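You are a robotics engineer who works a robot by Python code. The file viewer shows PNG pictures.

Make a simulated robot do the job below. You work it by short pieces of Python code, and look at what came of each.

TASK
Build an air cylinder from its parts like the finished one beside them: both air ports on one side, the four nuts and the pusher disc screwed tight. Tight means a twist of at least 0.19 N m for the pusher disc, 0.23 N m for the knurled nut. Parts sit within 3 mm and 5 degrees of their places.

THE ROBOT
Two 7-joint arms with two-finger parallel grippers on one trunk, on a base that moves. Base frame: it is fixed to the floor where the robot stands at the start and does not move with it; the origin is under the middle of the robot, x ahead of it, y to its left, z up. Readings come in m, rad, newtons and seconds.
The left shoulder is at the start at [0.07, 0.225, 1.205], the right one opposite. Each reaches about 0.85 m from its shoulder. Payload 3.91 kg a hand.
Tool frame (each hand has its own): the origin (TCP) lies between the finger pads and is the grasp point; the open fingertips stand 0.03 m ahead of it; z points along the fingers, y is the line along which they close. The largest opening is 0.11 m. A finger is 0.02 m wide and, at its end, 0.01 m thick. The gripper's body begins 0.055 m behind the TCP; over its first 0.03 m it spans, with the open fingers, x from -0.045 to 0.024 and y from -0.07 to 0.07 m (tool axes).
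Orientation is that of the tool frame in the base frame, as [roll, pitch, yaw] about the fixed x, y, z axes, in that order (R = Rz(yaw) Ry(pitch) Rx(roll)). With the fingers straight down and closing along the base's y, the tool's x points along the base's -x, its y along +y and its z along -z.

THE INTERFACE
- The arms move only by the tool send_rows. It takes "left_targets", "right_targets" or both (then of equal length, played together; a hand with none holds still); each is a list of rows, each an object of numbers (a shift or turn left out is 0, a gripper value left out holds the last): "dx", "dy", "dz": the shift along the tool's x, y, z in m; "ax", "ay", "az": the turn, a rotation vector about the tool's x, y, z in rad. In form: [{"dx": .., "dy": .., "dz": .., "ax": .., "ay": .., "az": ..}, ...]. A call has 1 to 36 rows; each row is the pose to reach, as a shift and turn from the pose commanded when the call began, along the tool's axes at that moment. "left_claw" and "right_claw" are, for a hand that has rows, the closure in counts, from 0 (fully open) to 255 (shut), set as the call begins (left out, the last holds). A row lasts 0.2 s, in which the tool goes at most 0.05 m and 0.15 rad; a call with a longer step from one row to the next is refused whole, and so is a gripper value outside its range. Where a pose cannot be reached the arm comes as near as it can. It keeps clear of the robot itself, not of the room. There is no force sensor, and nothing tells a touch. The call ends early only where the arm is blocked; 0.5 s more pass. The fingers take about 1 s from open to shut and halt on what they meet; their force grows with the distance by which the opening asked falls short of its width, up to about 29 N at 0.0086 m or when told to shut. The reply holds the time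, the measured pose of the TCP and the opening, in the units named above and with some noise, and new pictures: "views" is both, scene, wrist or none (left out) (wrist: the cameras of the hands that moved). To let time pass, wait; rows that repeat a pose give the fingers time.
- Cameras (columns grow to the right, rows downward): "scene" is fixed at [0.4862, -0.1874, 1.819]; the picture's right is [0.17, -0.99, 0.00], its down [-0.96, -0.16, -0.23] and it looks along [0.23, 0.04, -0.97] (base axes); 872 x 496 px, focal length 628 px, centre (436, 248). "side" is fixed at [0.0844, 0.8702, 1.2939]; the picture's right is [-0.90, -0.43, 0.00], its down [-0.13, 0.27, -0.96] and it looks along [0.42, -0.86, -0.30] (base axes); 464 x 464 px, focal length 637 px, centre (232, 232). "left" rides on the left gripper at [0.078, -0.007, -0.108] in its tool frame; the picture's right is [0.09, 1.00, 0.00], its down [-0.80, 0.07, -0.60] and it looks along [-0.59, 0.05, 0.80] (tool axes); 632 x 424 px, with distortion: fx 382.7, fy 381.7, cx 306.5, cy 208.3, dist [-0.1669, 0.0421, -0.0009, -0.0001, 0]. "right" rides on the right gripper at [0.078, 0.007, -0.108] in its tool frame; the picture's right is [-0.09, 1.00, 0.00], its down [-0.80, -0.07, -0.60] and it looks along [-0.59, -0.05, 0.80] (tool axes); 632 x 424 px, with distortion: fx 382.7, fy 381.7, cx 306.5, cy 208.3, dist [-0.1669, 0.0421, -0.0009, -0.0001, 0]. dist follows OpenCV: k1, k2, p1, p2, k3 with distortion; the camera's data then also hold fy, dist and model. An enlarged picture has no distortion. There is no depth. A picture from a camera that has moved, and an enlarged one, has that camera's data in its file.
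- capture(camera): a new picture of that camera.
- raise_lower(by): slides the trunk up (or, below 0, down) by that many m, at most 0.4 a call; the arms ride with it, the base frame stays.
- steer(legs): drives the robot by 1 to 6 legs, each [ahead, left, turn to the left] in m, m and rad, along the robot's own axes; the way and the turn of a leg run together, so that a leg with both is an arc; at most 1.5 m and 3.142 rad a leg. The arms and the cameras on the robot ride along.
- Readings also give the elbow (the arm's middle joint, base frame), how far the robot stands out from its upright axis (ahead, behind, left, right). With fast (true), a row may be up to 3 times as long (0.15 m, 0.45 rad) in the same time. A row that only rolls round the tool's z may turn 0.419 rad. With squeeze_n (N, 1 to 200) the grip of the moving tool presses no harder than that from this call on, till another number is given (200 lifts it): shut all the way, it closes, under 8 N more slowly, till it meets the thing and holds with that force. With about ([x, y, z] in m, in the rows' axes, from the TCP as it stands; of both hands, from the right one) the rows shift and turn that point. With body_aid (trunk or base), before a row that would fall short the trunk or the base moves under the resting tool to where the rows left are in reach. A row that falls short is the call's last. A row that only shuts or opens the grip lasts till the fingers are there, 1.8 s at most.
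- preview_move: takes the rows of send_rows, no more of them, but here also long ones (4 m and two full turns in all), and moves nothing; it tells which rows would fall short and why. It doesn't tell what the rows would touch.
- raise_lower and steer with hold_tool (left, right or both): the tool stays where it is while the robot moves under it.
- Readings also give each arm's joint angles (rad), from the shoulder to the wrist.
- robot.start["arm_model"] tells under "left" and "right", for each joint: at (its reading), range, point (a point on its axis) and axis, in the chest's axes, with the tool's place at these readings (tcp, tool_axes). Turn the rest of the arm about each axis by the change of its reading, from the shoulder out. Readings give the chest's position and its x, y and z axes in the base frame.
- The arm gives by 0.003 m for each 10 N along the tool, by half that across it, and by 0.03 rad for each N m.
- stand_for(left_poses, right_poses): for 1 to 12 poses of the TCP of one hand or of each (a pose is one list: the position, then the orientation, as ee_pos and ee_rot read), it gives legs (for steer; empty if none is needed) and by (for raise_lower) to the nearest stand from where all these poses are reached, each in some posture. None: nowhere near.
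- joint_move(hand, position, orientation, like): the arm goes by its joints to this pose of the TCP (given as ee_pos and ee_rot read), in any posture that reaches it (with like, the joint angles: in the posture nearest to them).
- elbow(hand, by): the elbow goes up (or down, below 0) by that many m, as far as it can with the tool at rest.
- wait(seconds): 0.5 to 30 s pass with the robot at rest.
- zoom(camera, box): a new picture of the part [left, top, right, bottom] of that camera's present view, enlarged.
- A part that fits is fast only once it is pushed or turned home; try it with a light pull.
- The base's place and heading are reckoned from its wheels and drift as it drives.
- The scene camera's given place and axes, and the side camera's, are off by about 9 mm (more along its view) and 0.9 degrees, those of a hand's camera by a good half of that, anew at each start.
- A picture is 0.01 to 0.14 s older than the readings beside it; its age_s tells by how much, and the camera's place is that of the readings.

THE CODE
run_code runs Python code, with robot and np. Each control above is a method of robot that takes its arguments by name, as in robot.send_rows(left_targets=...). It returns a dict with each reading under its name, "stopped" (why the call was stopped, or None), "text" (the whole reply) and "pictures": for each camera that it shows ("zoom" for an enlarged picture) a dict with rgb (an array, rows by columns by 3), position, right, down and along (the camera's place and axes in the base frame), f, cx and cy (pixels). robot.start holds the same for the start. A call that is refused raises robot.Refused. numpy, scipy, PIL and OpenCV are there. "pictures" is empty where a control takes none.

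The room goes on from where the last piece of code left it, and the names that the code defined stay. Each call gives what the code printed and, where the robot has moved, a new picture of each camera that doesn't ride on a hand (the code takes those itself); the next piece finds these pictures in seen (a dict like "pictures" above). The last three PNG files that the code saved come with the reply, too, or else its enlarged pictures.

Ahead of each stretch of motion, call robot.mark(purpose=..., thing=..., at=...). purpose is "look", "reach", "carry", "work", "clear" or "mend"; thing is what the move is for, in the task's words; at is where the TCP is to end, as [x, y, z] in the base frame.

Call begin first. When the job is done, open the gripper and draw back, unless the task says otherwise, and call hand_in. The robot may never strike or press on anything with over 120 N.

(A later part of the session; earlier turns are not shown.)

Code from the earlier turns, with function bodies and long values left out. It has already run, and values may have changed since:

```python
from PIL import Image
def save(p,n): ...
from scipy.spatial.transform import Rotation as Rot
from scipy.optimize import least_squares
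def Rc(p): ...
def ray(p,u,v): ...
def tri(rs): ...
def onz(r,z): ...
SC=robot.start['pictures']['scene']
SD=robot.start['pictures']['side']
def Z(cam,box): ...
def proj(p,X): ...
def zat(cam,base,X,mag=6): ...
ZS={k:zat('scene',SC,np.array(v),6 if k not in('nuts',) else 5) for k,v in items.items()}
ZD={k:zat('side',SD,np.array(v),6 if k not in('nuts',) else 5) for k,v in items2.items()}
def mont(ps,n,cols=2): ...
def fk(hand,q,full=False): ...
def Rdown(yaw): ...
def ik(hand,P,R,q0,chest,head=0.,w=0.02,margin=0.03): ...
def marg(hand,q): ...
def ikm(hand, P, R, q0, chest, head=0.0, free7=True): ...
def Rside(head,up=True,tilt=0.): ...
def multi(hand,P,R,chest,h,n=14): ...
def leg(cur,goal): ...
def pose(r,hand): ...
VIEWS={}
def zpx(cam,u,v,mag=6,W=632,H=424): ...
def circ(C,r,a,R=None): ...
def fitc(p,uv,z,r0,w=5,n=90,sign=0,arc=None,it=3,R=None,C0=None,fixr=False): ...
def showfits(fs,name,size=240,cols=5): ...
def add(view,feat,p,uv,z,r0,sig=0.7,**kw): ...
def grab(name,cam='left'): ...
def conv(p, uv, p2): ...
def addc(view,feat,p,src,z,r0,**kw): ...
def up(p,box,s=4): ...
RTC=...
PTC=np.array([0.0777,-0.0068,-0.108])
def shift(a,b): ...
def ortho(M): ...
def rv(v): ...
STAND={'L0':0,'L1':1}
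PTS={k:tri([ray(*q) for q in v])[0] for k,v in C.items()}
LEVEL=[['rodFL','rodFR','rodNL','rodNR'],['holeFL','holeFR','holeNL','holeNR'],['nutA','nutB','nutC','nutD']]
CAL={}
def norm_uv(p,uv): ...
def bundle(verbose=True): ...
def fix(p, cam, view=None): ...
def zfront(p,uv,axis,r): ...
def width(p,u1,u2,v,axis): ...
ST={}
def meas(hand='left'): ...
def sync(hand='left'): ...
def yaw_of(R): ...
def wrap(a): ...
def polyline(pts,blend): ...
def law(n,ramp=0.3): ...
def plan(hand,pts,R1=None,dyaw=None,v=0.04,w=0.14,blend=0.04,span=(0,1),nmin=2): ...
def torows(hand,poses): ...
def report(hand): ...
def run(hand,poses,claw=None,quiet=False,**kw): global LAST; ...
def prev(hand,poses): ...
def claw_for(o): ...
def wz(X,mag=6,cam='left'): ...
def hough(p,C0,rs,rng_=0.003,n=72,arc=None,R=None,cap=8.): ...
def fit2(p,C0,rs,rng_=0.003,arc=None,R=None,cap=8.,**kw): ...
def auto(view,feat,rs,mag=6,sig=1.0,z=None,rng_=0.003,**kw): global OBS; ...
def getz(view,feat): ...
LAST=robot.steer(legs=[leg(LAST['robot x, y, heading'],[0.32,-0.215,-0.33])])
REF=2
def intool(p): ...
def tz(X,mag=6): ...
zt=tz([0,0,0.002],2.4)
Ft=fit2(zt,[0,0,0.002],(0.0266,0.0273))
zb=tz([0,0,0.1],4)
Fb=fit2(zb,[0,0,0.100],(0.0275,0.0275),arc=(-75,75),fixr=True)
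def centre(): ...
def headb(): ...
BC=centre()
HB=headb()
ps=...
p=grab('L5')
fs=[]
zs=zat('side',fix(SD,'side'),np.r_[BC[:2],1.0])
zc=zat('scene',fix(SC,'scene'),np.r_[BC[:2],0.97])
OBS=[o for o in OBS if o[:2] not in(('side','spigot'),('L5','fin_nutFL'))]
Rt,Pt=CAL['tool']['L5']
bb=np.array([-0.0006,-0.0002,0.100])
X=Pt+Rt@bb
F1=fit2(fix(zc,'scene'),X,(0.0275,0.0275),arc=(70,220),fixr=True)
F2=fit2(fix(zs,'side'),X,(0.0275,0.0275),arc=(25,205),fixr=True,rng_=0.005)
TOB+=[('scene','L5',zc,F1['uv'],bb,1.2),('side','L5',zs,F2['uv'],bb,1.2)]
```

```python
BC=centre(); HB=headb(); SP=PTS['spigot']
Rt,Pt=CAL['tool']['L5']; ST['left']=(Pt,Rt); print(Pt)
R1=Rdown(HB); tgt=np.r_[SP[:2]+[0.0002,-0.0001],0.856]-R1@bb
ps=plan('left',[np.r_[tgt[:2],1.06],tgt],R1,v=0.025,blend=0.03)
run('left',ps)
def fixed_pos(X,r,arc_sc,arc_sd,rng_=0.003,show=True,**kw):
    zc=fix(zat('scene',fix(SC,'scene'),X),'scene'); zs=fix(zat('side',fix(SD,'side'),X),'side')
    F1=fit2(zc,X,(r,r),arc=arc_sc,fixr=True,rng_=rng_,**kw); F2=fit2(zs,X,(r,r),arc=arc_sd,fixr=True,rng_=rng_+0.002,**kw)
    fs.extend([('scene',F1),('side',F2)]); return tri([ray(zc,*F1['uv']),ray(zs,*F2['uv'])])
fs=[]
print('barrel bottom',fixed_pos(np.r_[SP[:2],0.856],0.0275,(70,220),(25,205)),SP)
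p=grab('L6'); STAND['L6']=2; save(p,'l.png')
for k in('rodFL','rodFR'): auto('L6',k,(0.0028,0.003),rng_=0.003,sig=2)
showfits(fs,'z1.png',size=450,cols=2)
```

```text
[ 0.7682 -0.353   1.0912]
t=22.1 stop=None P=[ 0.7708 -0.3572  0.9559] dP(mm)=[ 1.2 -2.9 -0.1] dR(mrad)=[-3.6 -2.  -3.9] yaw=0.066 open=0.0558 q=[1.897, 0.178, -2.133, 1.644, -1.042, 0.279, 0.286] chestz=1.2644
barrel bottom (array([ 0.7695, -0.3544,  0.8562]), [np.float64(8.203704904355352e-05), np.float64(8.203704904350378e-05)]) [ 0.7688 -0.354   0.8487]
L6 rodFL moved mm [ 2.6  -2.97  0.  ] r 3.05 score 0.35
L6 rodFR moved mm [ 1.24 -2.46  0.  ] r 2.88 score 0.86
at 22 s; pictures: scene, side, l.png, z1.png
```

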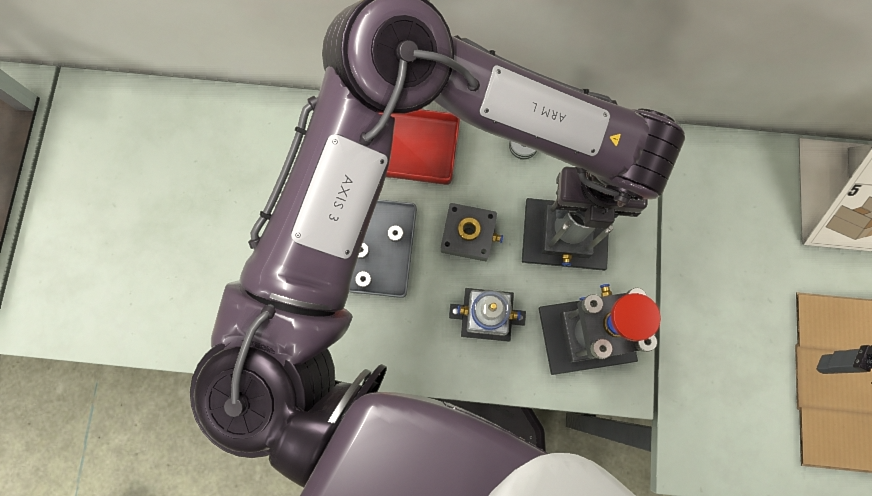

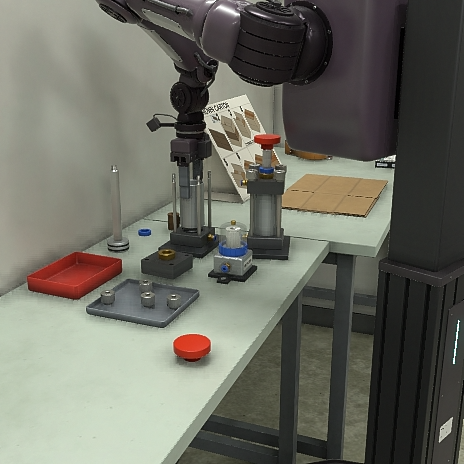

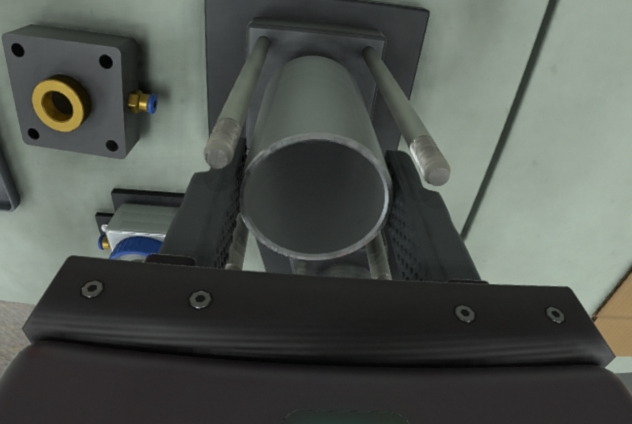

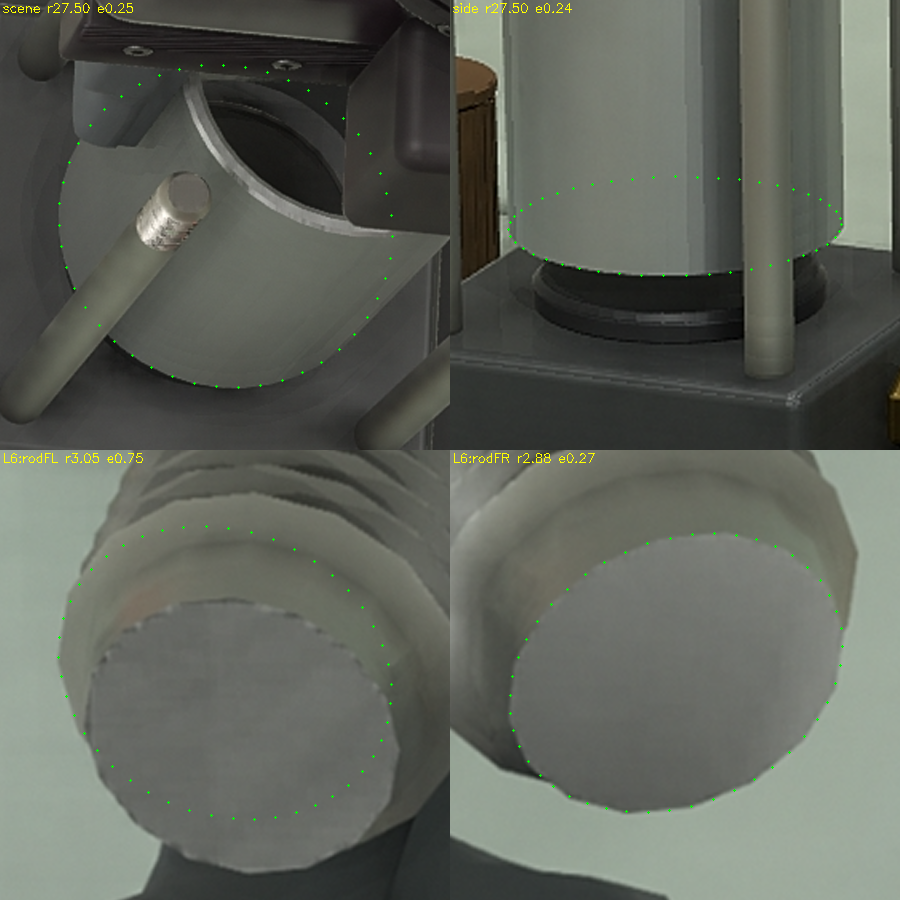

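```python
FB=fs[:2]; fs=[]
auto('L6','rodFL',(0.0029,0.0029),rng_=0.0035,sig=2,cap=2,z=getz('L6','rodFL'))
for k in('holeFL','holeFR','holeNL','holeNR'): auto('L6',k,(0.0045,0.0046),rng_=0.005,sig=1.5)
showfits(fs,'z1.png',size=240,cols=5)
TOB+=[('scene','L6',FB[0][1]['p'],FB[0][1]['uv'],bb,1.2),('side','L6',FB[1][1]['p'],FB[1][1]['uv'],bb,1.2)]
def bundle(verbose=True,vp=0.0014,vr=0.0018):
    feats=sorted({o[1] for o in OBS}); views=sorted({o[0] for o in OBS if o[0] not in('scene','side')}|{o[1] for o in TOB}); stands=sorted({STAND[v] for v in views}-{REF})
    idx={};x0=[];sg=[];xi=[]
    def reg(k,init,s):
        idx[k]=slice(len(x0),len(x0)+len(init)); x0.extend(init); sg.extend(s); xi.extend(CAL.get('x',{}).get(k,init) if k[0]!='p' else init)
    for c in('scene','side'): reg(c,[0]*6,[0.010]*3+[0.006,0.006,0.012])
    reg('left',[0]*6,[0.006]*3+[0.003,0.003,0.005])
    for s in stands: reg(('s',s),[0]*6,[0.0007,0.0007,0.004,0.003,0.003,0.0005])
    for v in views: reg(('v',v),[0]*6,[vr]*3+[vp]*3)
    for k in feats: reg(('p',k),list(PTS[k]),[1e3]*3)
    x0=np.array(x0,float);sg=np.array(sg)
    ob=[(o[0],o[1],norm_uv(o[2],o[3]),o[2]['f']/o[4]) for o in OBS]; tb=[(o[0],o[1],norm_uv(o[2],o[3]),np.array(o[4]),o[2]['f']/o[5]) for o in TOB]
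    base={'scene':SC,'side':SD}; base.update({v:VIEWS[v]['p'] for v in views}); B={k:(ortho(Rc(p)),np.array(p['position'])) for k,p in base.items()}
    def cams(x):
        out={};tool={}
        for c in('scene','side'):
            d=x[idx[c]];R,P=B[c]; out[c]=(R@rv(d[:3]),P+R@d[3:])
        dc=x[idx['left']];Rd=rv(dc[:3])
        Rv=Rot.from_rotvec([x[idx[('v',v)]][:3] for v in views]).as_matrix()
        for v,Q in zip(views,Rv):
            R,P=B[v];d=x[idx[('v',v)]];R=Q@R;P=P+d[3:]
            if STAND[v]!=REF:
                s=x[idx[('s',STAND[v])]];c0=np.r_[VIEWS[v]['r']['robot x, y, heading'][:2],1.0];S=rv(s[:3]);R=S@R;P=S@(P-c0)+c0+s[3:]
            out[v]=(R@Rd,P+R@dc[3:]); Rt=R@RTC.T; tool[v]=(Rt,P-Rt@PTC)
        return out,tool
    def f(x):
        cm,tl=cams(x);e=[]
        for v,k,n,w in ob:
            R,P=cm[v];c=(x[idx[('p',k)]]-P)@R;e.append((c[:2]/c[2]-n)*w)
        for cam,v,n,X,w in tb:
            R,P=cm[v if cam=='left' else cam];c=(tl[v][0]@X+tl[v][1]-P)@R;e.append((c[:2]/c[2]-n)*w)
        for g in LEVEL:
            z=np.array([x[idx[('p',k)]][2] for k in g if k in feats]); e.append((z-z.mean())/0.0002)
        e.append((np.mean([x[idx[('p',k)]][:2] for k in LEVEL[0]],0)-x[idx[('p','spigot')]][:2])/0.0002)
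        e.append((x-x0)/sg); return np.concatenate(e)
    s=least_squares(f,np.array(xi,float),loss='soft_l1',f_scale=2.0,x_scale=np.minimum(sg,0.003),max_nfev=15); x=s.x; e=f(x)
    sd=np.sqrt(np.diag(np.linalg.inv(s.jac.T@s.jac)))
    for k in feats: PTS[k]=x[idx[('p',k)]]
    for c in('scene','side','left'): CAL[c]=x[idx[c]]
    CAL['cams'],CAL['tool']=cams(x); CAL['x']={k:x[i] for k,i in idx.items()}
    if verbose:
        for k in idx:
            if k[0]!='p' or verbose>1: print(k,np.round(x[idx[k]]*1000,1),'sd',np.round(sd[idx[k]]*1000,1))
    er=np.linalg.norm(e[:2*len(ob)+2*len(tb)].reshape(-1,2),axis=1)
    print('rms',np.sqrt((er**2).mean()),[(o[0],o[1],round(float(q),1)) for o,q in zip(ob+tb,er) if q>2])
bundle(2)
Rt,Pt=CAL['tool']['L6']; print(Pt,Pt+Rt@bb,PTS['spigot'],centre(),Rot.from_matrix(Rt@R1.T).as_rotvec(),ST['left'][0])
```

```text
L6 rodFL moved mm [ 1.32 -3.3   0.  ] r 2.88 score 0.97
L6 holeFL moved mm [ 1.28 -3.57  0.  ] r 4.58 score 1.0
L6 holeFR moved mm [ 1.21 -3.37  0.  ] r 4.58 score 1.0
L6 holeNL moved mm [ 1.57 -3.39  0.  ] r 4.56 score 1.0
L6 holeNR moved mm [ 1.44 -3.2   0.  ] r 4.58 score 1.0
scene [-7.9 -1.3 -1.1 -1.8  6.2 -1.3] sd [1.8 2.  2.4 2.2 2.  2.4]
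side [-9.8  3.6  0.9  0.5  5.7  1.7] sd [1.6 2.5 1.7 3.4 2.2 4.1]
left [ 0.3  1.3 -2.3 -3.8 -0.9 -1.1] sd [1.4 2.  2.1 0.4 0.3 0.5]
('s', 0) [-0.  -0.  -1.1  1.1 -1.9  0. ] sd [0.7 0.7 2.7 1.8 2.1 0.5]
('s', 1) [-0.  -0.1  0.7  0.8 -1.6  0. ] sd [0.7 0.7 1.9 1.3 1.5 0.5]
('v', 'L0') [-0.2 -0.3 -0.2  0.3 -0.4  0.1] sd [1.7 1.6 1.7 1.3 1.3 1. ]
('v', 'L1') [ 0.   0.   0.5 -0.2  0.1  0.3] sd [1.6 1.5 1.5 1.  1.  0.8]
('v', 'L2') [-0.  -0.2 -0.1  0.3 -0.2  0.1] sd [1.7 1.7 1.5 0.9 1.  0.9]
('v', 'L3') [-0.2 -0.1  0.   0.1 -0.3 -0.2] sd [1.7 1.7 1.8 1.2 1.2 1.4]
('v', 'L4') [-0.4 -0.4  0.1  0.7 -0.7 -0.1] sd [1.5 1.7 1.3 0.9 0.9 0.8]
('v', 'L5') [-0.3  0.2  0.3 -0.5 -0.6 -0. ] sd [1.3 1.4 1.2 0.9 0.9 0.7]
('v', 'L6') [ 0.5  0.2 -0.  -0.7  1.9  0.6] sd [1.3 1.4 1.3 0.9 0.9 0.8]
('p', 'barrel') [ 538.2 -110.2  900.9] sd [1.  1.1 0.9]
('p', 'bush') [ 743.1 -194.9  844.8] sd [0.9 0.9 0.9]
('p', 'disc') [521.9 100.3 826.8] sd [1.3 1.5 1.1]
('p', 'fin_nutFL') [ 629.5 -371.3  993. ] sd [0.9 0.9 0.8]
('p', 'holeFL') [ 774.1 -166.2  833.4] sd [0.9 1.  0.9]
('p', 'holeFR') [ 771.6 -225.9  833.5] sd [0.9 0.9 0.9]
('p', 'holeNL') [ 714.4 -164.   833.4] sd [0.9 1.  0.9]
('p', 'holeNR') [ 712.1 -223.6  833.5] sd [0.9 0.9 0.9]
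('p', 'nutA') [755.6  -4.2 827. ] sd [1.1 1.2 1. ]
('p', 'nutB') [720.6 -76.9 827.1] sd [1.  1.1 1. ]
('p', 'nutC') [683.2 -26.9 827.1] sd [1.  1.2 1. ]
('p', 'nutD') [636.7 -39.9 827.1] sd [1.  1.2 1. ]
('p', 'piston_top') [ 913.8 -264.9  997.9] sd [1.1 1.  1. ]
('p', 'ring') [ 921.4 -384.6  812.1] sd [1.2 1.2 1.2]
('p', 'rodFL') [ 797.3 -323.6  979.2] sd [0.9 0.9 0.8]
('p', 'rodFR') [ 801.1 -382.6  979.5] sd [0.9 1.  0.8]
('p', 'rodNL') [ 737.  -327.3  979.5] sd [0.9 0.9 0.8]
('p', 'rodNR') [ 741.1 -386.5  979.6] sd [0.9 0.9 0.8]
('p', 'spigot') [ 769.1 -354.7  849.1] sd [0.9 0.9 1.4]
rms 2.3213499157767186 [('scene', 'holeFR', 3.1), ('scene', 'barrel', 2.6), ('scene', 'rodFL', 4.0), ('scene', 'rodFR', 3.8), ('scene', 'disc', 4.8), ('side', 'disc', 7.3), ('L1', 'disc', 3.7), ('side', 'rodFL', 3.2), ('side', 'rodFR', 3.8), ('side', 'rodNL', 3.2), ('side', 'rodNR', 4.2), ('side', 'piston_top', 2.5), ('L1', 'barrel', 3.8), ('scene', 'fin_nutFL', 3.0), ('side', 'nutC', 2.7), ('side', 'nutA', 2.1), ('side', 'nutD', 2.3), ('side', 'barrel', 2.7), ('L3', 'disc', 6.4), ('scene', 'spigot', 2.1), ('L6', 'rodFL', 2.2), ('L6', 'holeNL', 2.5), ('left', 'L1', 2.3), ('left', 'L1', 2.8), ('left', 'L1', 2.5), ('side', 'L1', 5.2), ('side', 'L0', 4.2), ('scene', 'L5', 4.7), ('side', 'L5', 2.3), ('scene', 'L6', 2.2), ('side', 'L6', 2.2)]
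[ 0.7701 -0.3552  0.9565] [ 0.7697 -0.3554  0.8565] [ 0.7691 -0.3547  0.8491] [ 0.7691 -0.355   0.9795] [-0.0031 -0.0018 -0.0039] [ 0.7696 -0.3543  0.956 ]
at 22 s; pictures: z1.png
```

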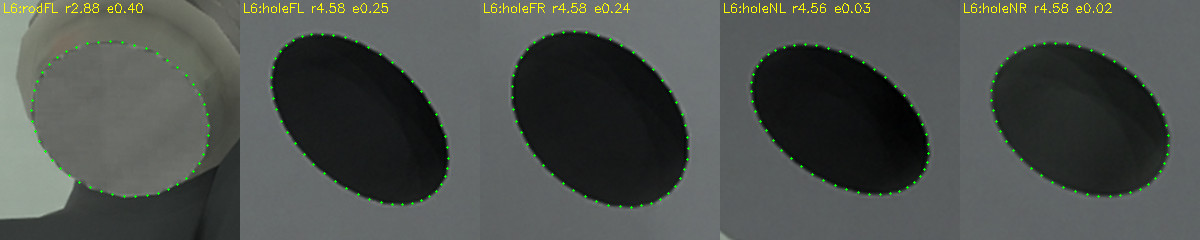

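```python
for i in range(4): bundle(False)
bundle(2)
Rt,Pt=CAL['tool']['L6']; print(Pt,Pt+Rt@bb,PTS['spigot'],centre(),Rot.from_matrix(Rt@R1.T).as_rotvec(),ST['left'][0])
```

```text
rms 0.4041932747388869 []
rms 0.4041932747388869 []
rms 0.4041932747388869 []
rms 0.4041932747388869 []
scene [-16.3   1.6  -0.9  -3.8  -1.6   2.8] sd [1.4 1.6 2.3 1.7 1.6 2.2]
side [-13.5   7.    0.3  -4.2   0.6  12.6] sd [1.2 2.4 1.3 3.3 1.7 3.7]
left [ 3.4  6.1 -6.2 -4.3 -0.8 -0.2] sd [1.2 1.8 1.9 0.3 0.3 0.4]
('s', 0) [ 0.  -0.  -5.   4.2 -3.3 -0.1] sd [0.7 0.7 2.6 1.9 2.2 0.5]
('s', 1) [-0.1 -0.2 -1.9  2.  -2.5  0. ] sd [0.7 0.7 1.8 1.3 1.5 0.5]
('v', 'L0') [ 0.1 -0.8 -0.5  0.8 -0.6 -0.7] sd [1.7 1.4 1.7 1.4 1.4 0.9]
('v', 'L1') [-0.2 -0.7  0.5 -0.2 -0.5 -0. ] sd [1.5 1.4 1.4 0.9 1.  0.8]
('v', 'L2') [ 0.1 -0.1 -0.4 -0.   0.6  0.7] sd [1.6 1.7 1.5 0.9 0.9 0.9]
('v', 'L3') [-0.6 -0.5 -0.1  0.7 -0.6 -0.5] sd [1.7 1.7 1.8 1.1 1.1 1.3]
('v', 'L4') [ 0.2 -0.2  0.6  0.6 -0.6 -0. ] sd [1.4 1.6 1.3 0.9 0.9 0.8]
('v', 'L5') [ 0.4 -0.1 -0.3 -1.3 -0.4 -0.2] sd [1.3 1.3 1.2 0.9 0.9 0.7]
('v', 'L6') [-0.3  0.2  0.9 -0.9  2.5  0.9] sd [1.2 1.3 1.3 0.9 0.9 0.7]
('p', 'barrel') [ 538.9 -111.4  901.2] sd [1.1 1.1 0.9]
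('p', 'bush') [ 742.6 -195.7  845.2] sd [0.9 0.9 0.9]
('p', 'disc') [522.7  97.4 828.4] sd [1.3 1.4 1. ]
('p', 'fin_nutFL') [ 630.4 -371.6  992.5] sd [0.9 0.9 0.7]
('p', 'holeFL') [ 773.3 -167.2  833.9] sd [0.9 1.  0.9]
('p', 'holeFR') [ 771.2 -226.5  833.9] sd [0.9 0.9 0.9]
('p', 'holeNL') [ 714.  -165.1  833.9] sd [0.9 1.  0.9]
('p', 'holeNR') [ 711.9 -224.4  833.9] sd [0.9 0.9 0.9]
('p', 'nutA') [754.4  -6.1 827.8] sd [1.1 1.2 0.9]
('p', 'nutB') [719.8 -78.5 827.8] sd [1.  1.1 0.9]
('p', 'nutC') [682.8 -28.6 827.8] sd [1.  1.1 0.9]
('p', 'nutD') [636.6 -41.5 827.8] sd [1.  1.1 0.9]
('p', 'piston_top') [ 912.9 -264.9  997.2] sd [1.  1.  0.9]
('p', 'ring') [ 919.6 -385.1  811.6] sd [1.1 1.1 1.1]
('p', 'rodFL') [ 796.7 -323.3  978.7] sd [0.9 0.9 0.7]
('p', 'rodFR') [ 800.7 -382.3  978.7] sd [0.9 1.  0.7]
('p', 'rodNL') [ 737.4 -327.3  978.8] sd [0.9 0.9 0.7]
('p', 'rodNR') [ 741.5 -386.4  978.8] sd [0.9 0.9 0.7]
('p', 'spigot') [ 768.9 -354.7  848.9] sd [0.9 0.9 1.1]
rms 0.4041932747388869 []
[ 0.7699 -0.3548  0.9568] [ 0.7695 -0.355   0.8568] [ 0.7689 -0.3547  0.8489] [ 0.769  -0.3548  0.9788] [-0.0038 -0.0018 -0.003 ] [ 0.7696 -0.3543  0.956 ]
at 22 s; pictures: none, as the robot has not moved
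```

```python
def rel(hand,ds,**kw):
    P0,R0=ST[hand]; return run(hand,[(P0+np.array(d),R0) for d in ds],**kw)
rel('left',[[-0.0005,0.0002,-0.003],[-0.0005,0.0002,-0.007],[-0.0005,0.0002,-0.0105],[-0.0005,0.0002,-0.013],[-0.0005,0.0002,-0.014]])
fs=[]
print('barrel bottom',fixed_pos(np.r_[centre()[:2],0.845],0.0275,(70,220),(25,205)))
zt=tz([0,0,0.002],2.4); Ft=fit2(zt,[0,0,0.002],(0.0266,0.0273)); print('top',Ft['C'],Ft['r'],Ft['score'])
showfits(fs,'z1.png',size=450,cols=2); Image.fromarray(up(fs[1][1]['p'],(100,140,370,340),3)).save('z2.png')
```

```text
t=23.3 stop=None P=[ 0.7704 -0.3557  0.9426] dP(mm)=[ 1.2 -1.6  0.6] dR(mrad)=[-1.1 -1.6 -3.6] yaw=0.066 open=0.0558 q=[1.885, 0.157, -2.162, 1.63, -1.011, 0.274, 0.293] chestz=1.2647
barrel bottom (array([ 0.7691, -0.3552,  0.8446]), [np.float64(0.00029201359599656296), np.float64(0.0002920135959966282)])
top [-0.0004 -0.0002  0.002 ] 0.02707248006131886 0.8213882965478173
at 23 s; pictures: scene, side, z1.png, z2.png
```

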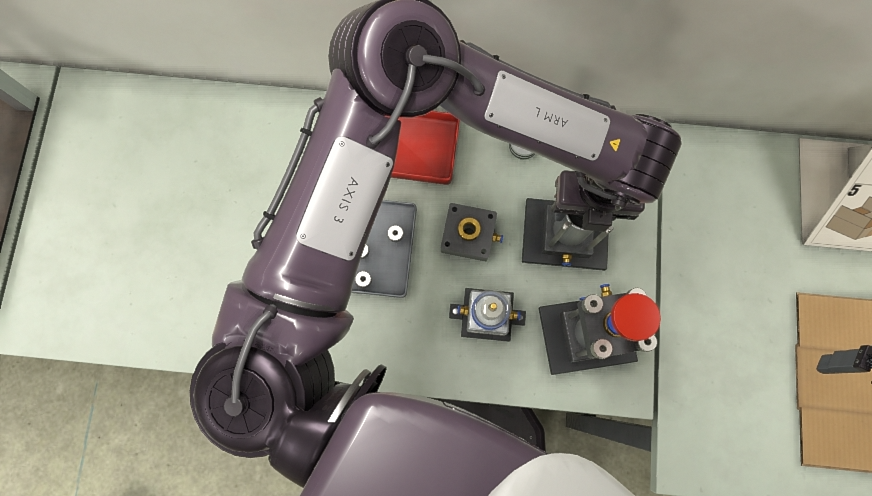

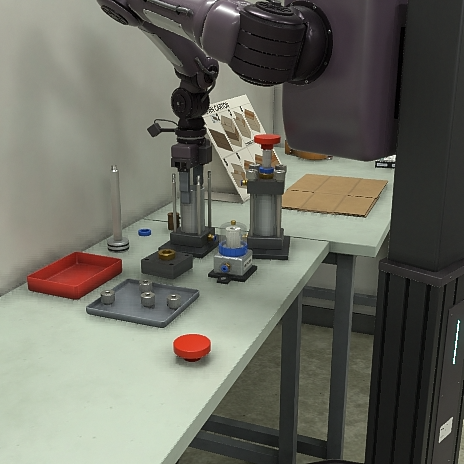

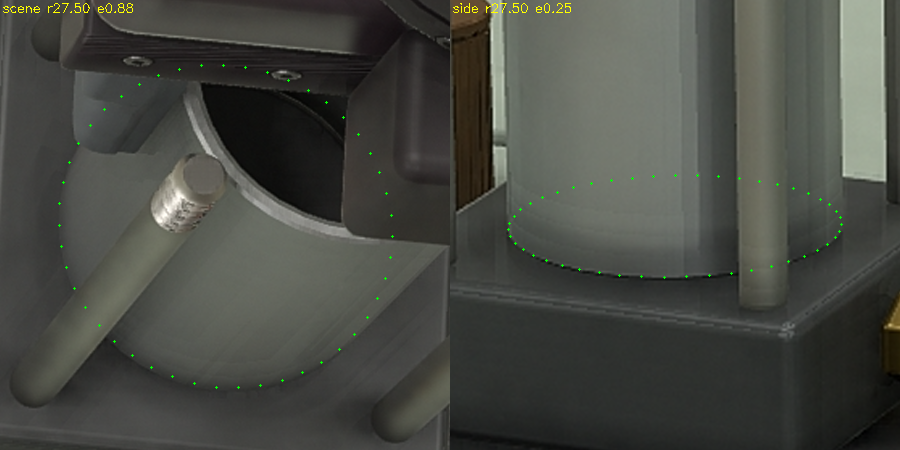

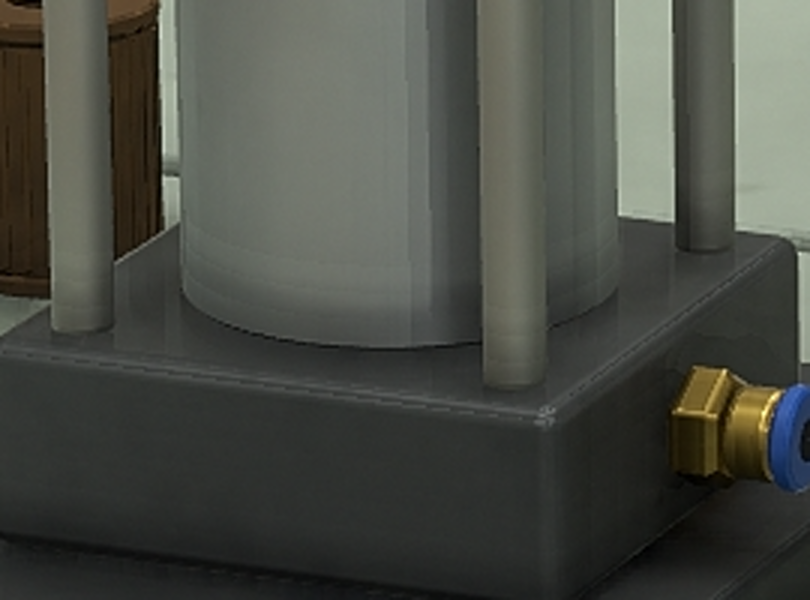

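```python
def Rw(yaw,tilt=0.): return Rdown(yaw)@rv([0,-tilt,0])   # tilt>0: wrist leans to the camera's side
print(Rw(np.pi,0.17)[:,2])
CUR={'left':[HB,0.]}
def plan2(hand,wps,v=0.04,w=0.14,blend=0.04,ramp=0.25,nmin=2):
    P0,R0=ST[hand]; y0,t0=CUR[hand]; k=v/w; eps=Rot.from_matrix(R0@Rw(y0,t0).T).as_rotvec()
    pts=[np.r_[P0,y0*k,t0*k]]+[np.r_[p[0],p[1]*k,(p[2] if len(p)>2 else 0)*k] for p in wps]
    pl,_=polyline(pts,blend); d=np.diff(pl,axis=0); s=np.r_[0,np.cumsum(np.maximum(np.linalg.norm(d[:,:3],axis=1),np.linalg.norm(d[:,3:],axis=1))+1e-9)]
    for n in range(nmin,200):
        u=law(n,min(ramp,3./n) if n>12 else 0.3); Q=np.stack([np.interp(u*s[-1],s,pl[:,i]) for i in range(5)],1); d=np.diff(np.r_[[pts[0]],Q],axis=0)
        if np.linalg.norm(d[:,:3],axis=1).max()<=v and np.linalg.norm(d[:,3:],axis=1).max()<=v: break
    out=[(q[:3],rv(eps*(1-uu))@Rw(q[3]/k,q[4]/k)) for q,uu in zip(Q,u)]
    return out,[Q[-1,3]/k,Q[-1,4]/k]
def go(hand,wps,claw=None,check=True,kw={},**a):
    ps,cur=plan2(hand,wps,**a)
    if check:
        t=robot.preview_move(**{hand+'_targets':torows(hand,ps)})['text']
        if 'every row is in reach' not in t: print('NOT RUN',len(ps),t); return False
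    run(hand,ps,claw,**kw); CUR[hand]=cur; return True
robot.mark(purpose='clear',thing='barrel',at=[0.769,-0.354,1.05])
P0,R0=ST['left']; run('left',[(P0,R0)],claw=claw_for(0.07))
PT=PTS['piston_top']; robot.mark(purpose='reach',thing='piston',at=[float(PT[0]),float(PT[1]),0.972])
go('left',[(np.r_[P0[:2],1.045],HB,0),([0.80,-0.32,1.07],1.2,0.05),([PT[0]-0.005,PT[1]+0.004,1.065],2.55,0.2),([PT[0],PT[1],1.04],2.55,0.2)],claw=claw_for(0.07),blend=[0.025,0.08,0.03])
p=grab('L7'); STAND['L7']=2; save(p,'l.png')
```

```text
[ 0.1692 -0.     -0.9856]
t=24.3 stop=None P=[ 0.7708 -0.3577  0.9412] dP(mm)=[ 1.7 -3.6 -0.8] dR(mrad)=[-1.6 -0.7 -3. ] yaw=0.066 open=0.0695 q=[1.881, 0.154, -2.162, 1.627, -1.011, 0.274, 0.293] chestz=1.2646
t=29.6 stop=None P=[ 0.9127 -0.2658  1.0407] dP(mm)=[-0.2 -0.8  0.7] dR(mrad)=[-0.3 -2.1 -1.9] yaw=2.548 open=0.0695 q=[1.897, 0.574, -1.936, 1.553, -1.232, 0.14, 2.302] chestz=1.2668
at 30 s; pictures: scene, side, l.png
```

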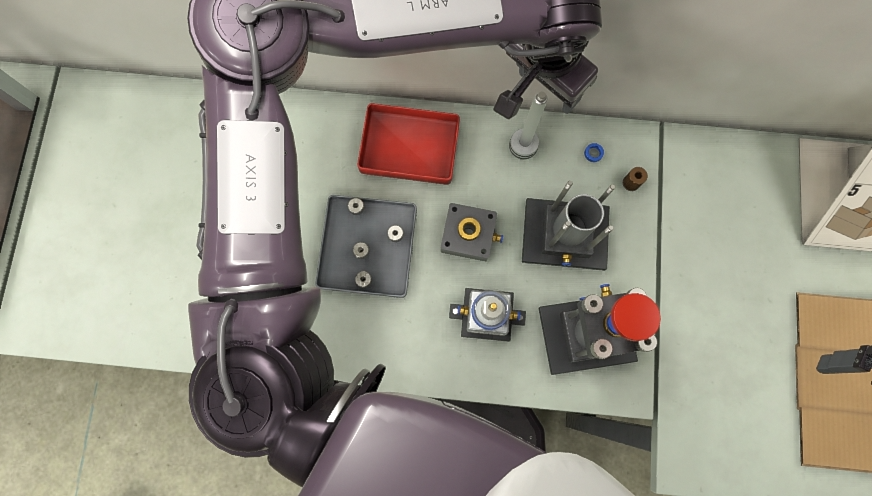

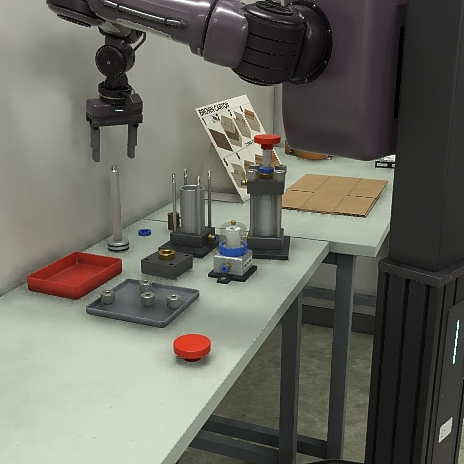

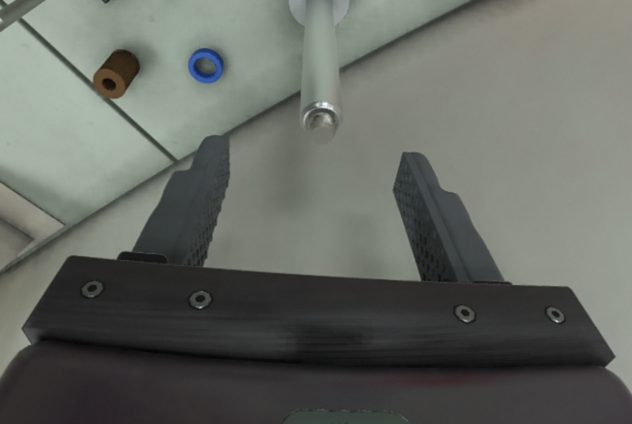

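```python
fs=[]
auto('L7','piston_top',(0.0047,0.0050),rng_=0.004,cap=3,sig=2)
auto('L7','ring',(0.0145,0.0160),rng_=0.004,sig=2)
auto('scene','ring',(0.0145,0.0160),z=ZS['ring'],rng_=0.002)
auto('side','ring',(0.0150,0.0160),z=ZD['ring'],rng_=0.003,sig=1.5)
PTS['btop']=np.r_[centre()[:2],0.9425]
auto('scene','btop',(0.027,0.027),z=zat('scene',fix(SC,'scene'),PTS['btop']),fixr=True,rng_=0.002)
auto('side','btop',(0.027,0.027),z=zat('side',fix(SD,'side'),PTS['btop']),fixr=True,rng_=0.003,sig=1.5)
showfits(fs,'z1.png',size=380,cols=3)
bundle(False); print({k:PTS[k] for k in('piston_top','ring','btop','spigot')},centre()); print(CAL['tool']['L7'][1],ST['left'][0],CAL['x'][('v','L7')])
```

```text
L7 piston_top moved mm [2.39 0.39 0.  ] r 4.89 score 0.82
L7 ring moved mm [2.55 0.55 0.  ] r 15.76 score 0.91
scene ring moved mm [ 0.2  -0.16  0.  ] r 15.79 score 0.98
side ring moved mm [ 0.45 -0.92  0.  ] r 15.9 score 1.0
scene btop moved mm [-0.   -0.52  0.  ] r 27.0 score 0.97
side btop moved mm [ 0.97 -2.58  0.  ] r 27.0 score 0.89
rms 0.41318501680489944 []
{'piston_top': array([ 0.9135, -0.2648,  0.9973]), 'ring': array([ 0.9204, -0.385 ,  0.8117]), 'btop': array([ 0.7694, -0.3551,  0.9431]), 'spigot': array([ 0.7695, -0.3546,  0.8488])} [ 0.7696 -0.3547  0.9788]
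[ 0.9112 -0.2661  1.0404] [ 0.9129 -0.2649  1.04  ] [-0.0005  0.0006 -0.0003 -0.0014 -0.0003 -0.0003]
at 30 s; pictures: z1.png
```

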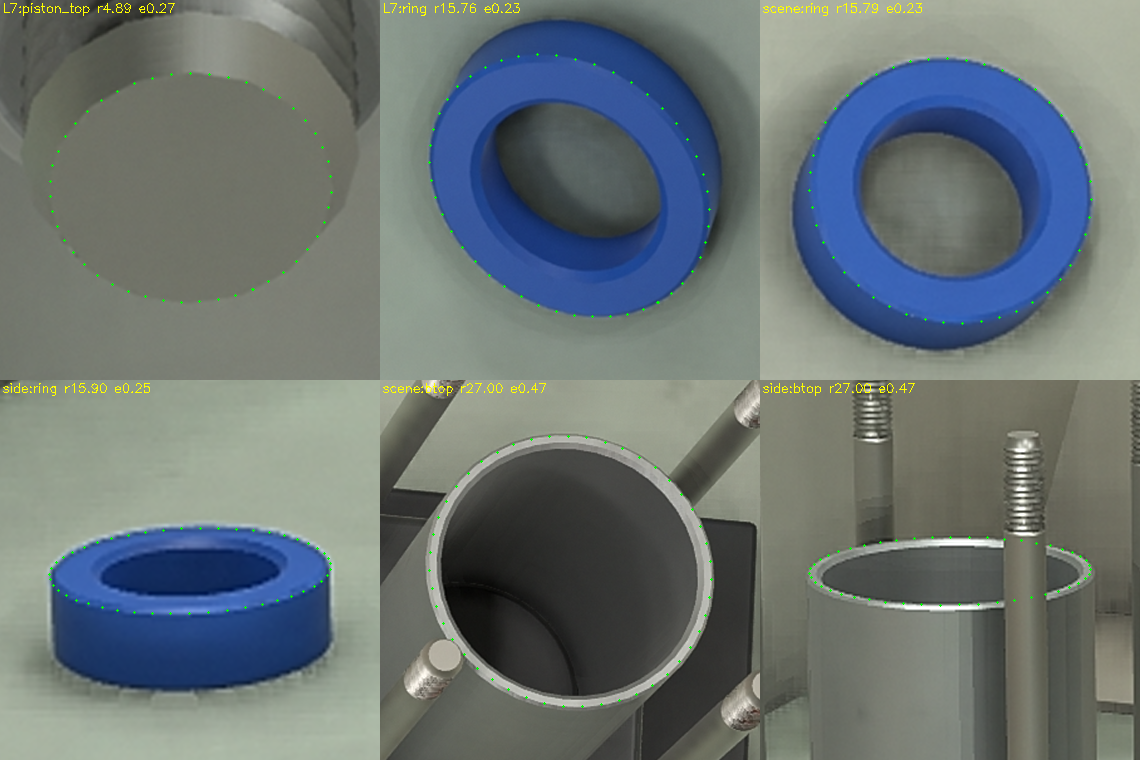

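```python
PT=PTS['piston_top']; ST['left']=(CAL['tool']['L7'][1],ST['left'][1])
go('left',[([PT[0],PT[1],1.01],2.55,0.2),([PT[0],PT[1],0.972],2.55,0.2)],claw=claw_for(0.055),v=0.025)
fs=[]; p=grab('L8'); STAND['L8']=2; save(p,'l.png')
auto('L8','piston_top',(0.0047,0.0050),rng_=0.004,cap=3,sig=3,mag=5)
P,R=meas(); print('tip in tool',R.T@(fs[0][1]['C']-P),'vertical in tool',R.T@[0,0,1])
showfits(fs,'z1.png',size=380,cols=1)
```

```text
t=30.8 stop=None P=[ 0.9127 -0.2673  0.974 ] dP(mm)=[-0.8 -2.5  2. ] dR(mrad)=[ 2.  -1.6 -3.2] yaw=2.546 open=0.0545 q=[1.796, 0.559, -1.998, 1.531, -1.115, 0.065, 2.295] chestz=1.2607
L8 piston_top moved mm [ 0.78 -1.67  0.  ] r 4.91 score 0.81
tip in tool [-0.0055  0.0017 -0.0227] vertical in tool [-0.1989  0.0025 -0.98  ]
at 31 s; pictures: scene, side, l.png, z1.png
```

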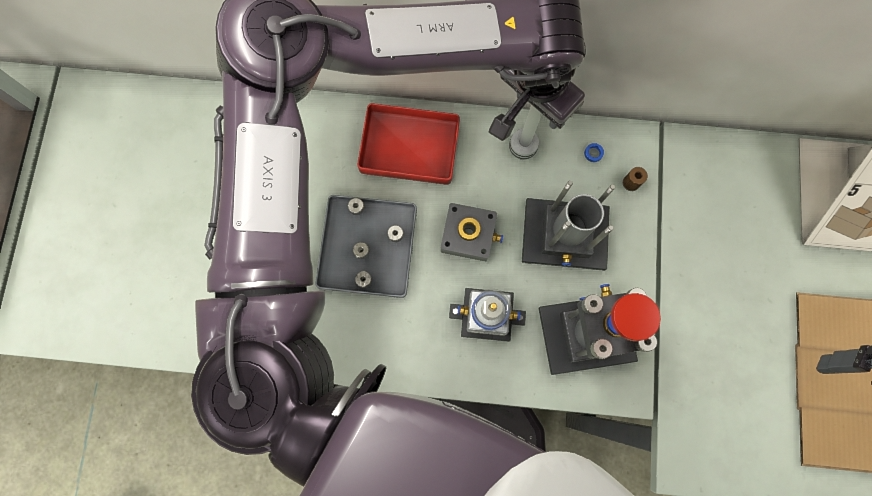

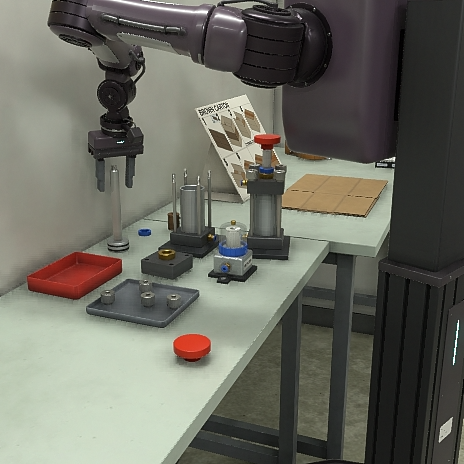

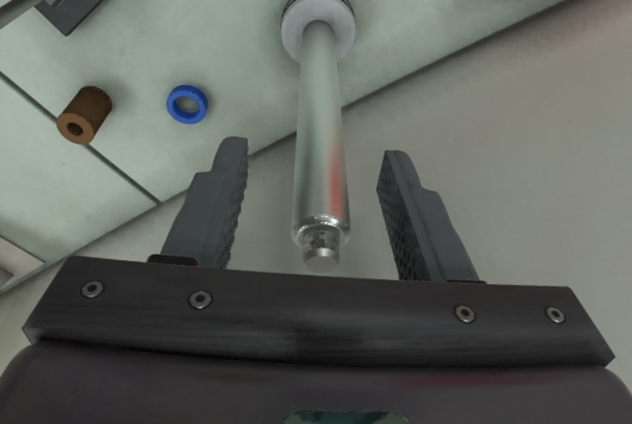

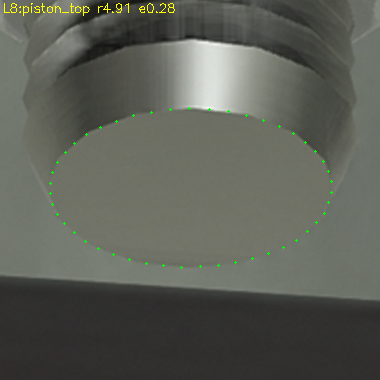

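```python
P0,R0=ST['left']; Pn=P0+R0@np.array([-0.0005,0.0016,0])
run('left',[(Pn,R0)]*5,claw=255)
zt=tz([-0.005,0,-0.0227],5); Rv=R0.T; Ft=fit2(zt,[-0.005,0,-0.0227],(0.0047,0.005),R=Rv,cap=3); print('tip',Ft['C'],Ft['r'],Ft['score'])
if 0.012<LAST['left_opening']<0.024:
    BT=PTS['btop']; robot.mark(purpose='carry',thing='piston',at=[float(BT[0]),float(BT[1]),1.02])
    ST['left']=(np.array([PT[0],PT[1],0.973]),R0)
    go('left',[([PT[0]-0.003,PT[1],1.10],2.55,0.2),([0.865,-0.29,1.177],2.1,0.2),([BT[0],BT[1],1.177],1.45,0.2),([BT[0],BT[1],1.127],1.45,0.2)],v=0.035,blend=[0.05,0.04,0.025])
p=grab('L9'); STAND['L9']=2; save(p,'l.png')
X=np.r_[BT[:2],0.96]; zc=zat('scene',fix(SC,'scene'),X); zs=zat('side',fix(SD,'side'),X); mont([zs,zc],'z2.png')
```

```text
t=32.4 stop=None P=[ 0.916  -0.264   0.9752] dP(mm)=[ 1.1 -0.3  3.1] dR(mrad)=[-4.9  3.3 -5. ] yaw=2.546 open=0.0198 q=[1.792, 0.564, -1.997, 1.522, -1.114, 0.073, 2.283] chestz=1.2608
tip [-0.0048 -0.     -0.0227] 0.0048988436142747395 0.8609412087581467
t=36.1 stop=None P=[ 0.7719 -0.3553  1.1263] dP(mm)=[ 2.6 -0.2 -0.7] dR(mrad)=[-2.3 -0.4 -5.1] yaw=1.445 open=0.0197 q=[2.218, 0.41, -1.972, 1.798, -1.082, 0.534, 1.672] chestz=1.2635
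at 36 s; pictures: scene, side, l.png, z2.png
```

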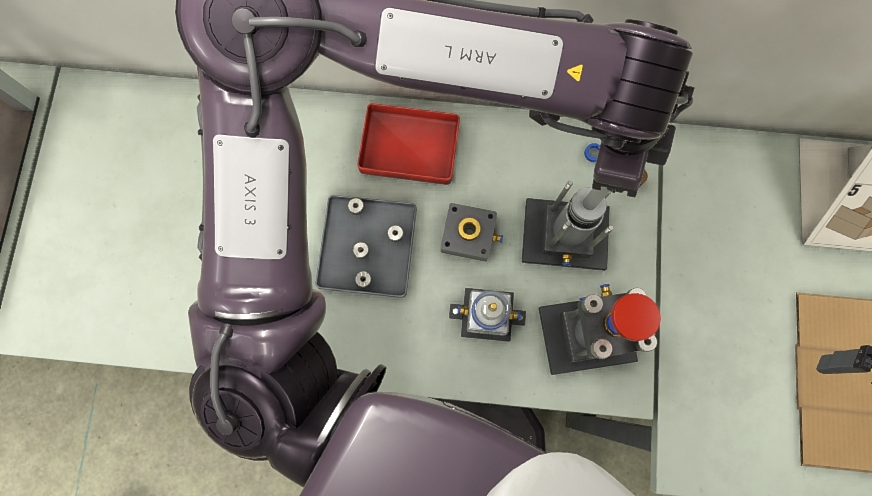

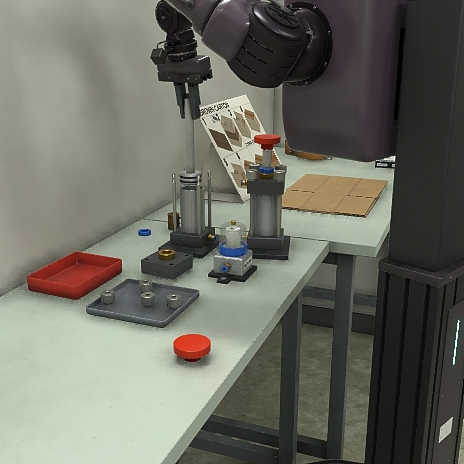

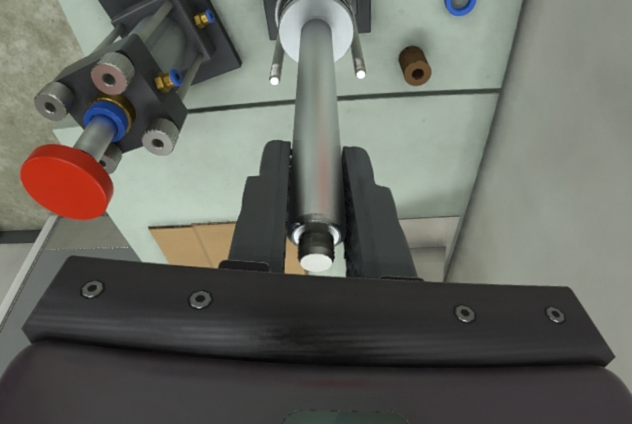

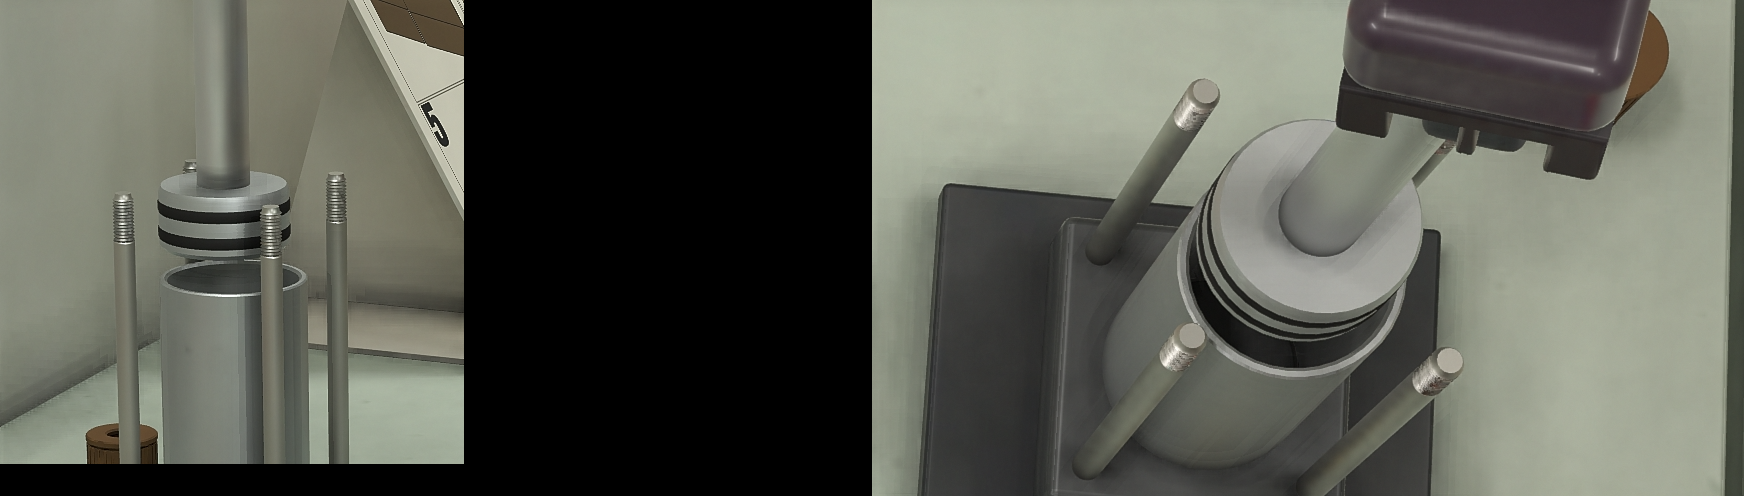

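```python
fs=[]
for k in('rodNR','rodFR'): auto('L9',k,(0.0028,0.003),rng_=0.005)
auto('L9','fin_nutFL',(0.0051,0.0051),rng_=0.005,fixr=True,cap=4,sig=2)
bundle(False); Rt,Pt=CAL['tool']['L9']
X=np.array([0.7725,-0.354,0.9745])
zc=fix(zat('scene',fix(SC,'scene'),X),'scene'); zs=fix(zat('side',fix(SD,'side'),X),'side')
F1=fit2(zc,X,(0.0228,0.0238),arc=(60,300),rng_=0.004,cap=4); F2=fit2(zs,X,(F1['r'],F1['r']),rng_=0.006,fixr=True,cap=4)
PP,e=tri([ray(zc,*F1['uv']),ray(zs,*F2['uv'])]); print('piston face',PP,e,F1['r'],F1['score'],F2['score'])
zw=fix(wz(PP,4),'left','L9'); F3=fit2(zw,PP,(F1['r'],F1['r']),fixr=True,arc=(170,370),cap=4); print('wrist',F3['C'])
zt=tz([-0.005,0,-0.0227],5); Ft=fit2(zt,[-0.005,0,-0.0227],(0.0047,0.005),R=Rw(0,0.2).T,cap=3); tip=Pt+Rt@Ft['C']; print('tip',Ft['C'],tip,'lean',(tip-PP)/np.linalg.norm(tip-PP),np.linalg.norm(tip-PP))
print(PTS['btop'],centre(),Pt,ST['left'][0],Rot.from_matrix(Rt@ST['left'][1].T).as_rotvec())
showfits([('sc',F1),('sd',F2),('w',F3)]+fs,'z1.png',size=400,cols=3)
```

```text
L9 rodNR moved mm [ 0.79 -1.71  0.  ] r 2.93 score 1.0
L9 rodFR moved mm [ 0.55 -2.    0.  ] r 2.94 score 1.0
L9 fin_nutFL moved mm [ 1.23 -1.33  0.  ] r 5.1 score 0.98
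rms 0.41116074484598786 []
piston face [ 0.7737 -0.3549  0.9727] [np.float64(7.842999754009286e-05), np.float64(7.842999754005843e-05)] 0.023428375283411577 0.986612080987077 0.7710562298267399
wrist [ 0.7713 -0.3567  0.9727]
tip [-0.0049  0.     -0.0227] [ 0.7715 -0.354   1.1501] lean [-0.0126  0.005   0.9999] 0.17739059169295596
[ 0.7695 -0.3556  0.9431] [ 0.7697 -0.3553  0.9788] [ 0.7715 -0.3538  1.1269] [ 0.7694 -0.3551  1.127 ] [-0.0019  0.0005 -0.0041]
at 36 s; pictures: z1.png
```

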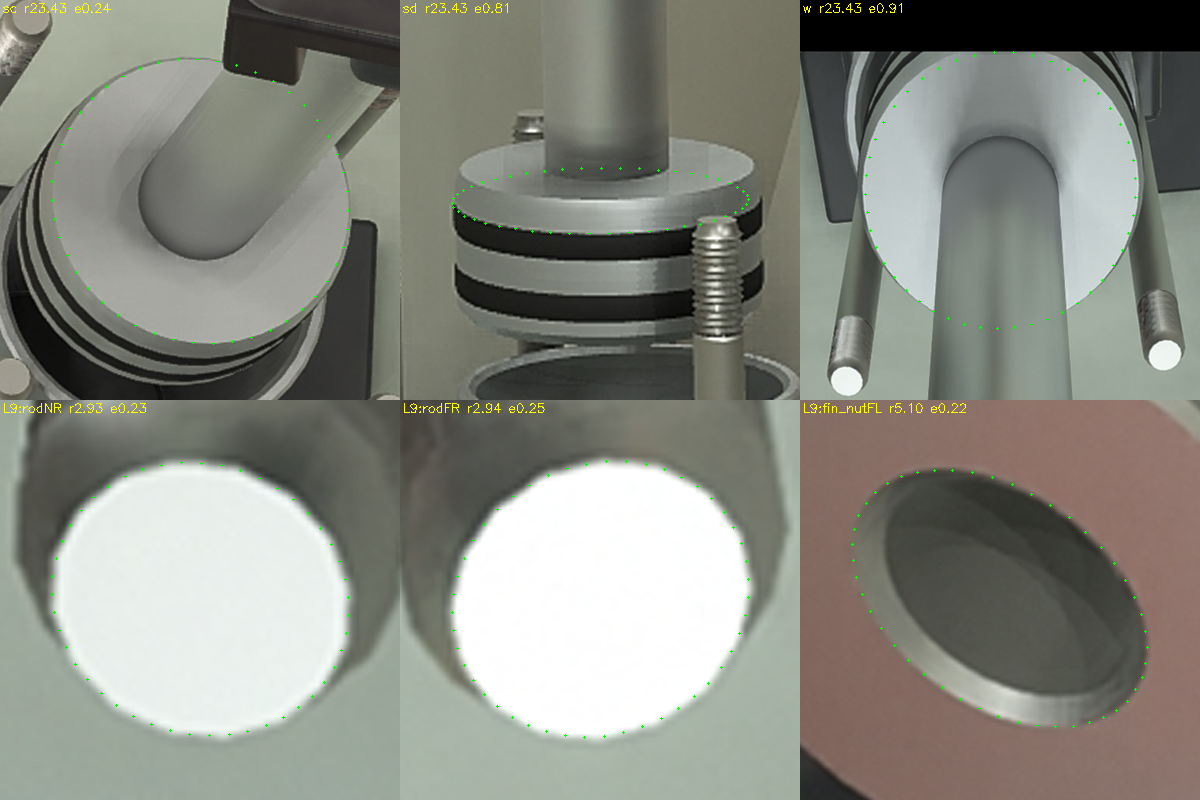

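```python
X=onz(ray(zc,*F1['uv']),0.9775); print(X)
F2=fit2(zs,X,(0.0236,0.0236),rng_=0.003,fixr=True,cap=3); F3=fit2(zw,X,(0.0233,0.0239),rng_=0.002,arc=(170,370),cap=4); print(F2['C'],F3['C'],F3['r'])
PP,e=tri([ray(zc,*F1['uv']),ray(zs,*F2['uv']),ray(zw,*F3['uv'])]); print(PP,e)
lean=(tip-PP)/np.linalg.norm(tip-PP); print(lean,np.linalg.norm(tip-PP),'bottom',PP-0.0195*lean)
showfits([('sc',F1),('sd',F2),('w',F3)],'z1.png',size=400,cols=3)
```

```text
[ 0.7721 -0.354   0.9775]
[ 0.7742 -0.3581  0.9775] [ 0.7713 -0.3541  0.9775] 0.02338951400607488
[ 0.7716 -0.3536  0.9787] [np.float64(0.00015189291700331612), np.float64(0.00018318403323686072), np.float64(0.00023029192329311672)]
[-0.0003 -0.0025  1.    ] 0.1714014475576016 bottom [ 0.7716 -0.3536  0.9592]
at 36 s; pictures: z1.png
```

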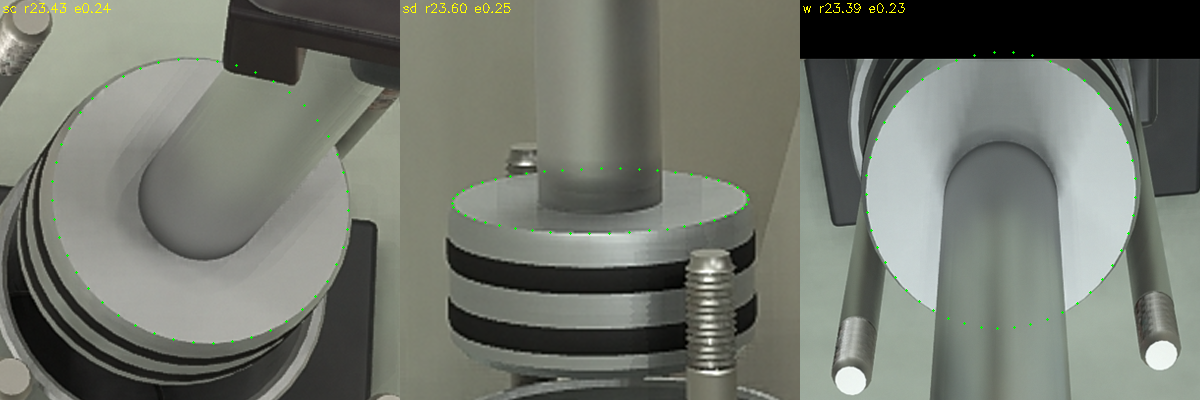

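```python
rel('left',[[-0.0012,-0.0011,-0.002],[-0.002,-0.0019,-0.006],[-0.002,-0.0019,-0.009]])
def piston_face(X):
    zc=fix(zat('scene',fix(SC,'scene'),X),'scene'); zs=fix(zat('side',fix(SD,'side'),X),'side')
    F1=fit2(zc,X,(0.0234,0.0234),arc=(60,300),rng_=0.003,cap=4,fixr=True); F2=fit2(zs,np.r_[F1['C'][:2],X[2]],(0.0236,0.0236),rng_=0.003,fixr=True,cap=3)
    showfits([('sc',F1),('sd',F2)],'z1.png',size=450,cols=2); return tri([ray(zc,*F1['uv']),ray(zs,*F2['uv'])])
print(piston_face(np.array([0.7696,-0.3555,0.9697])),PTS['btop'])
```

```text
t=36.9 stop=None P=[ 0.7695 -0.3545  1.118 ] dP(mm)=[2.2 2.4 0. ] dR(mrad)=[-0.2  0.  -2.7] yaw=1.447 open=0.0197 q=[2.199, 0.407, -1.974, 1.803, -1.073, 0.513, 1.679] chestz=1.2634
(array([ 0.7702, -0.3552,  0.9698]), [np.float64(5.678207003300389e-05), np.float64(5.678207003279883e-05)]) [ 0.7695 -0.3556  0.9431]
at 37 s; pictures: scene, side, z1.png
```

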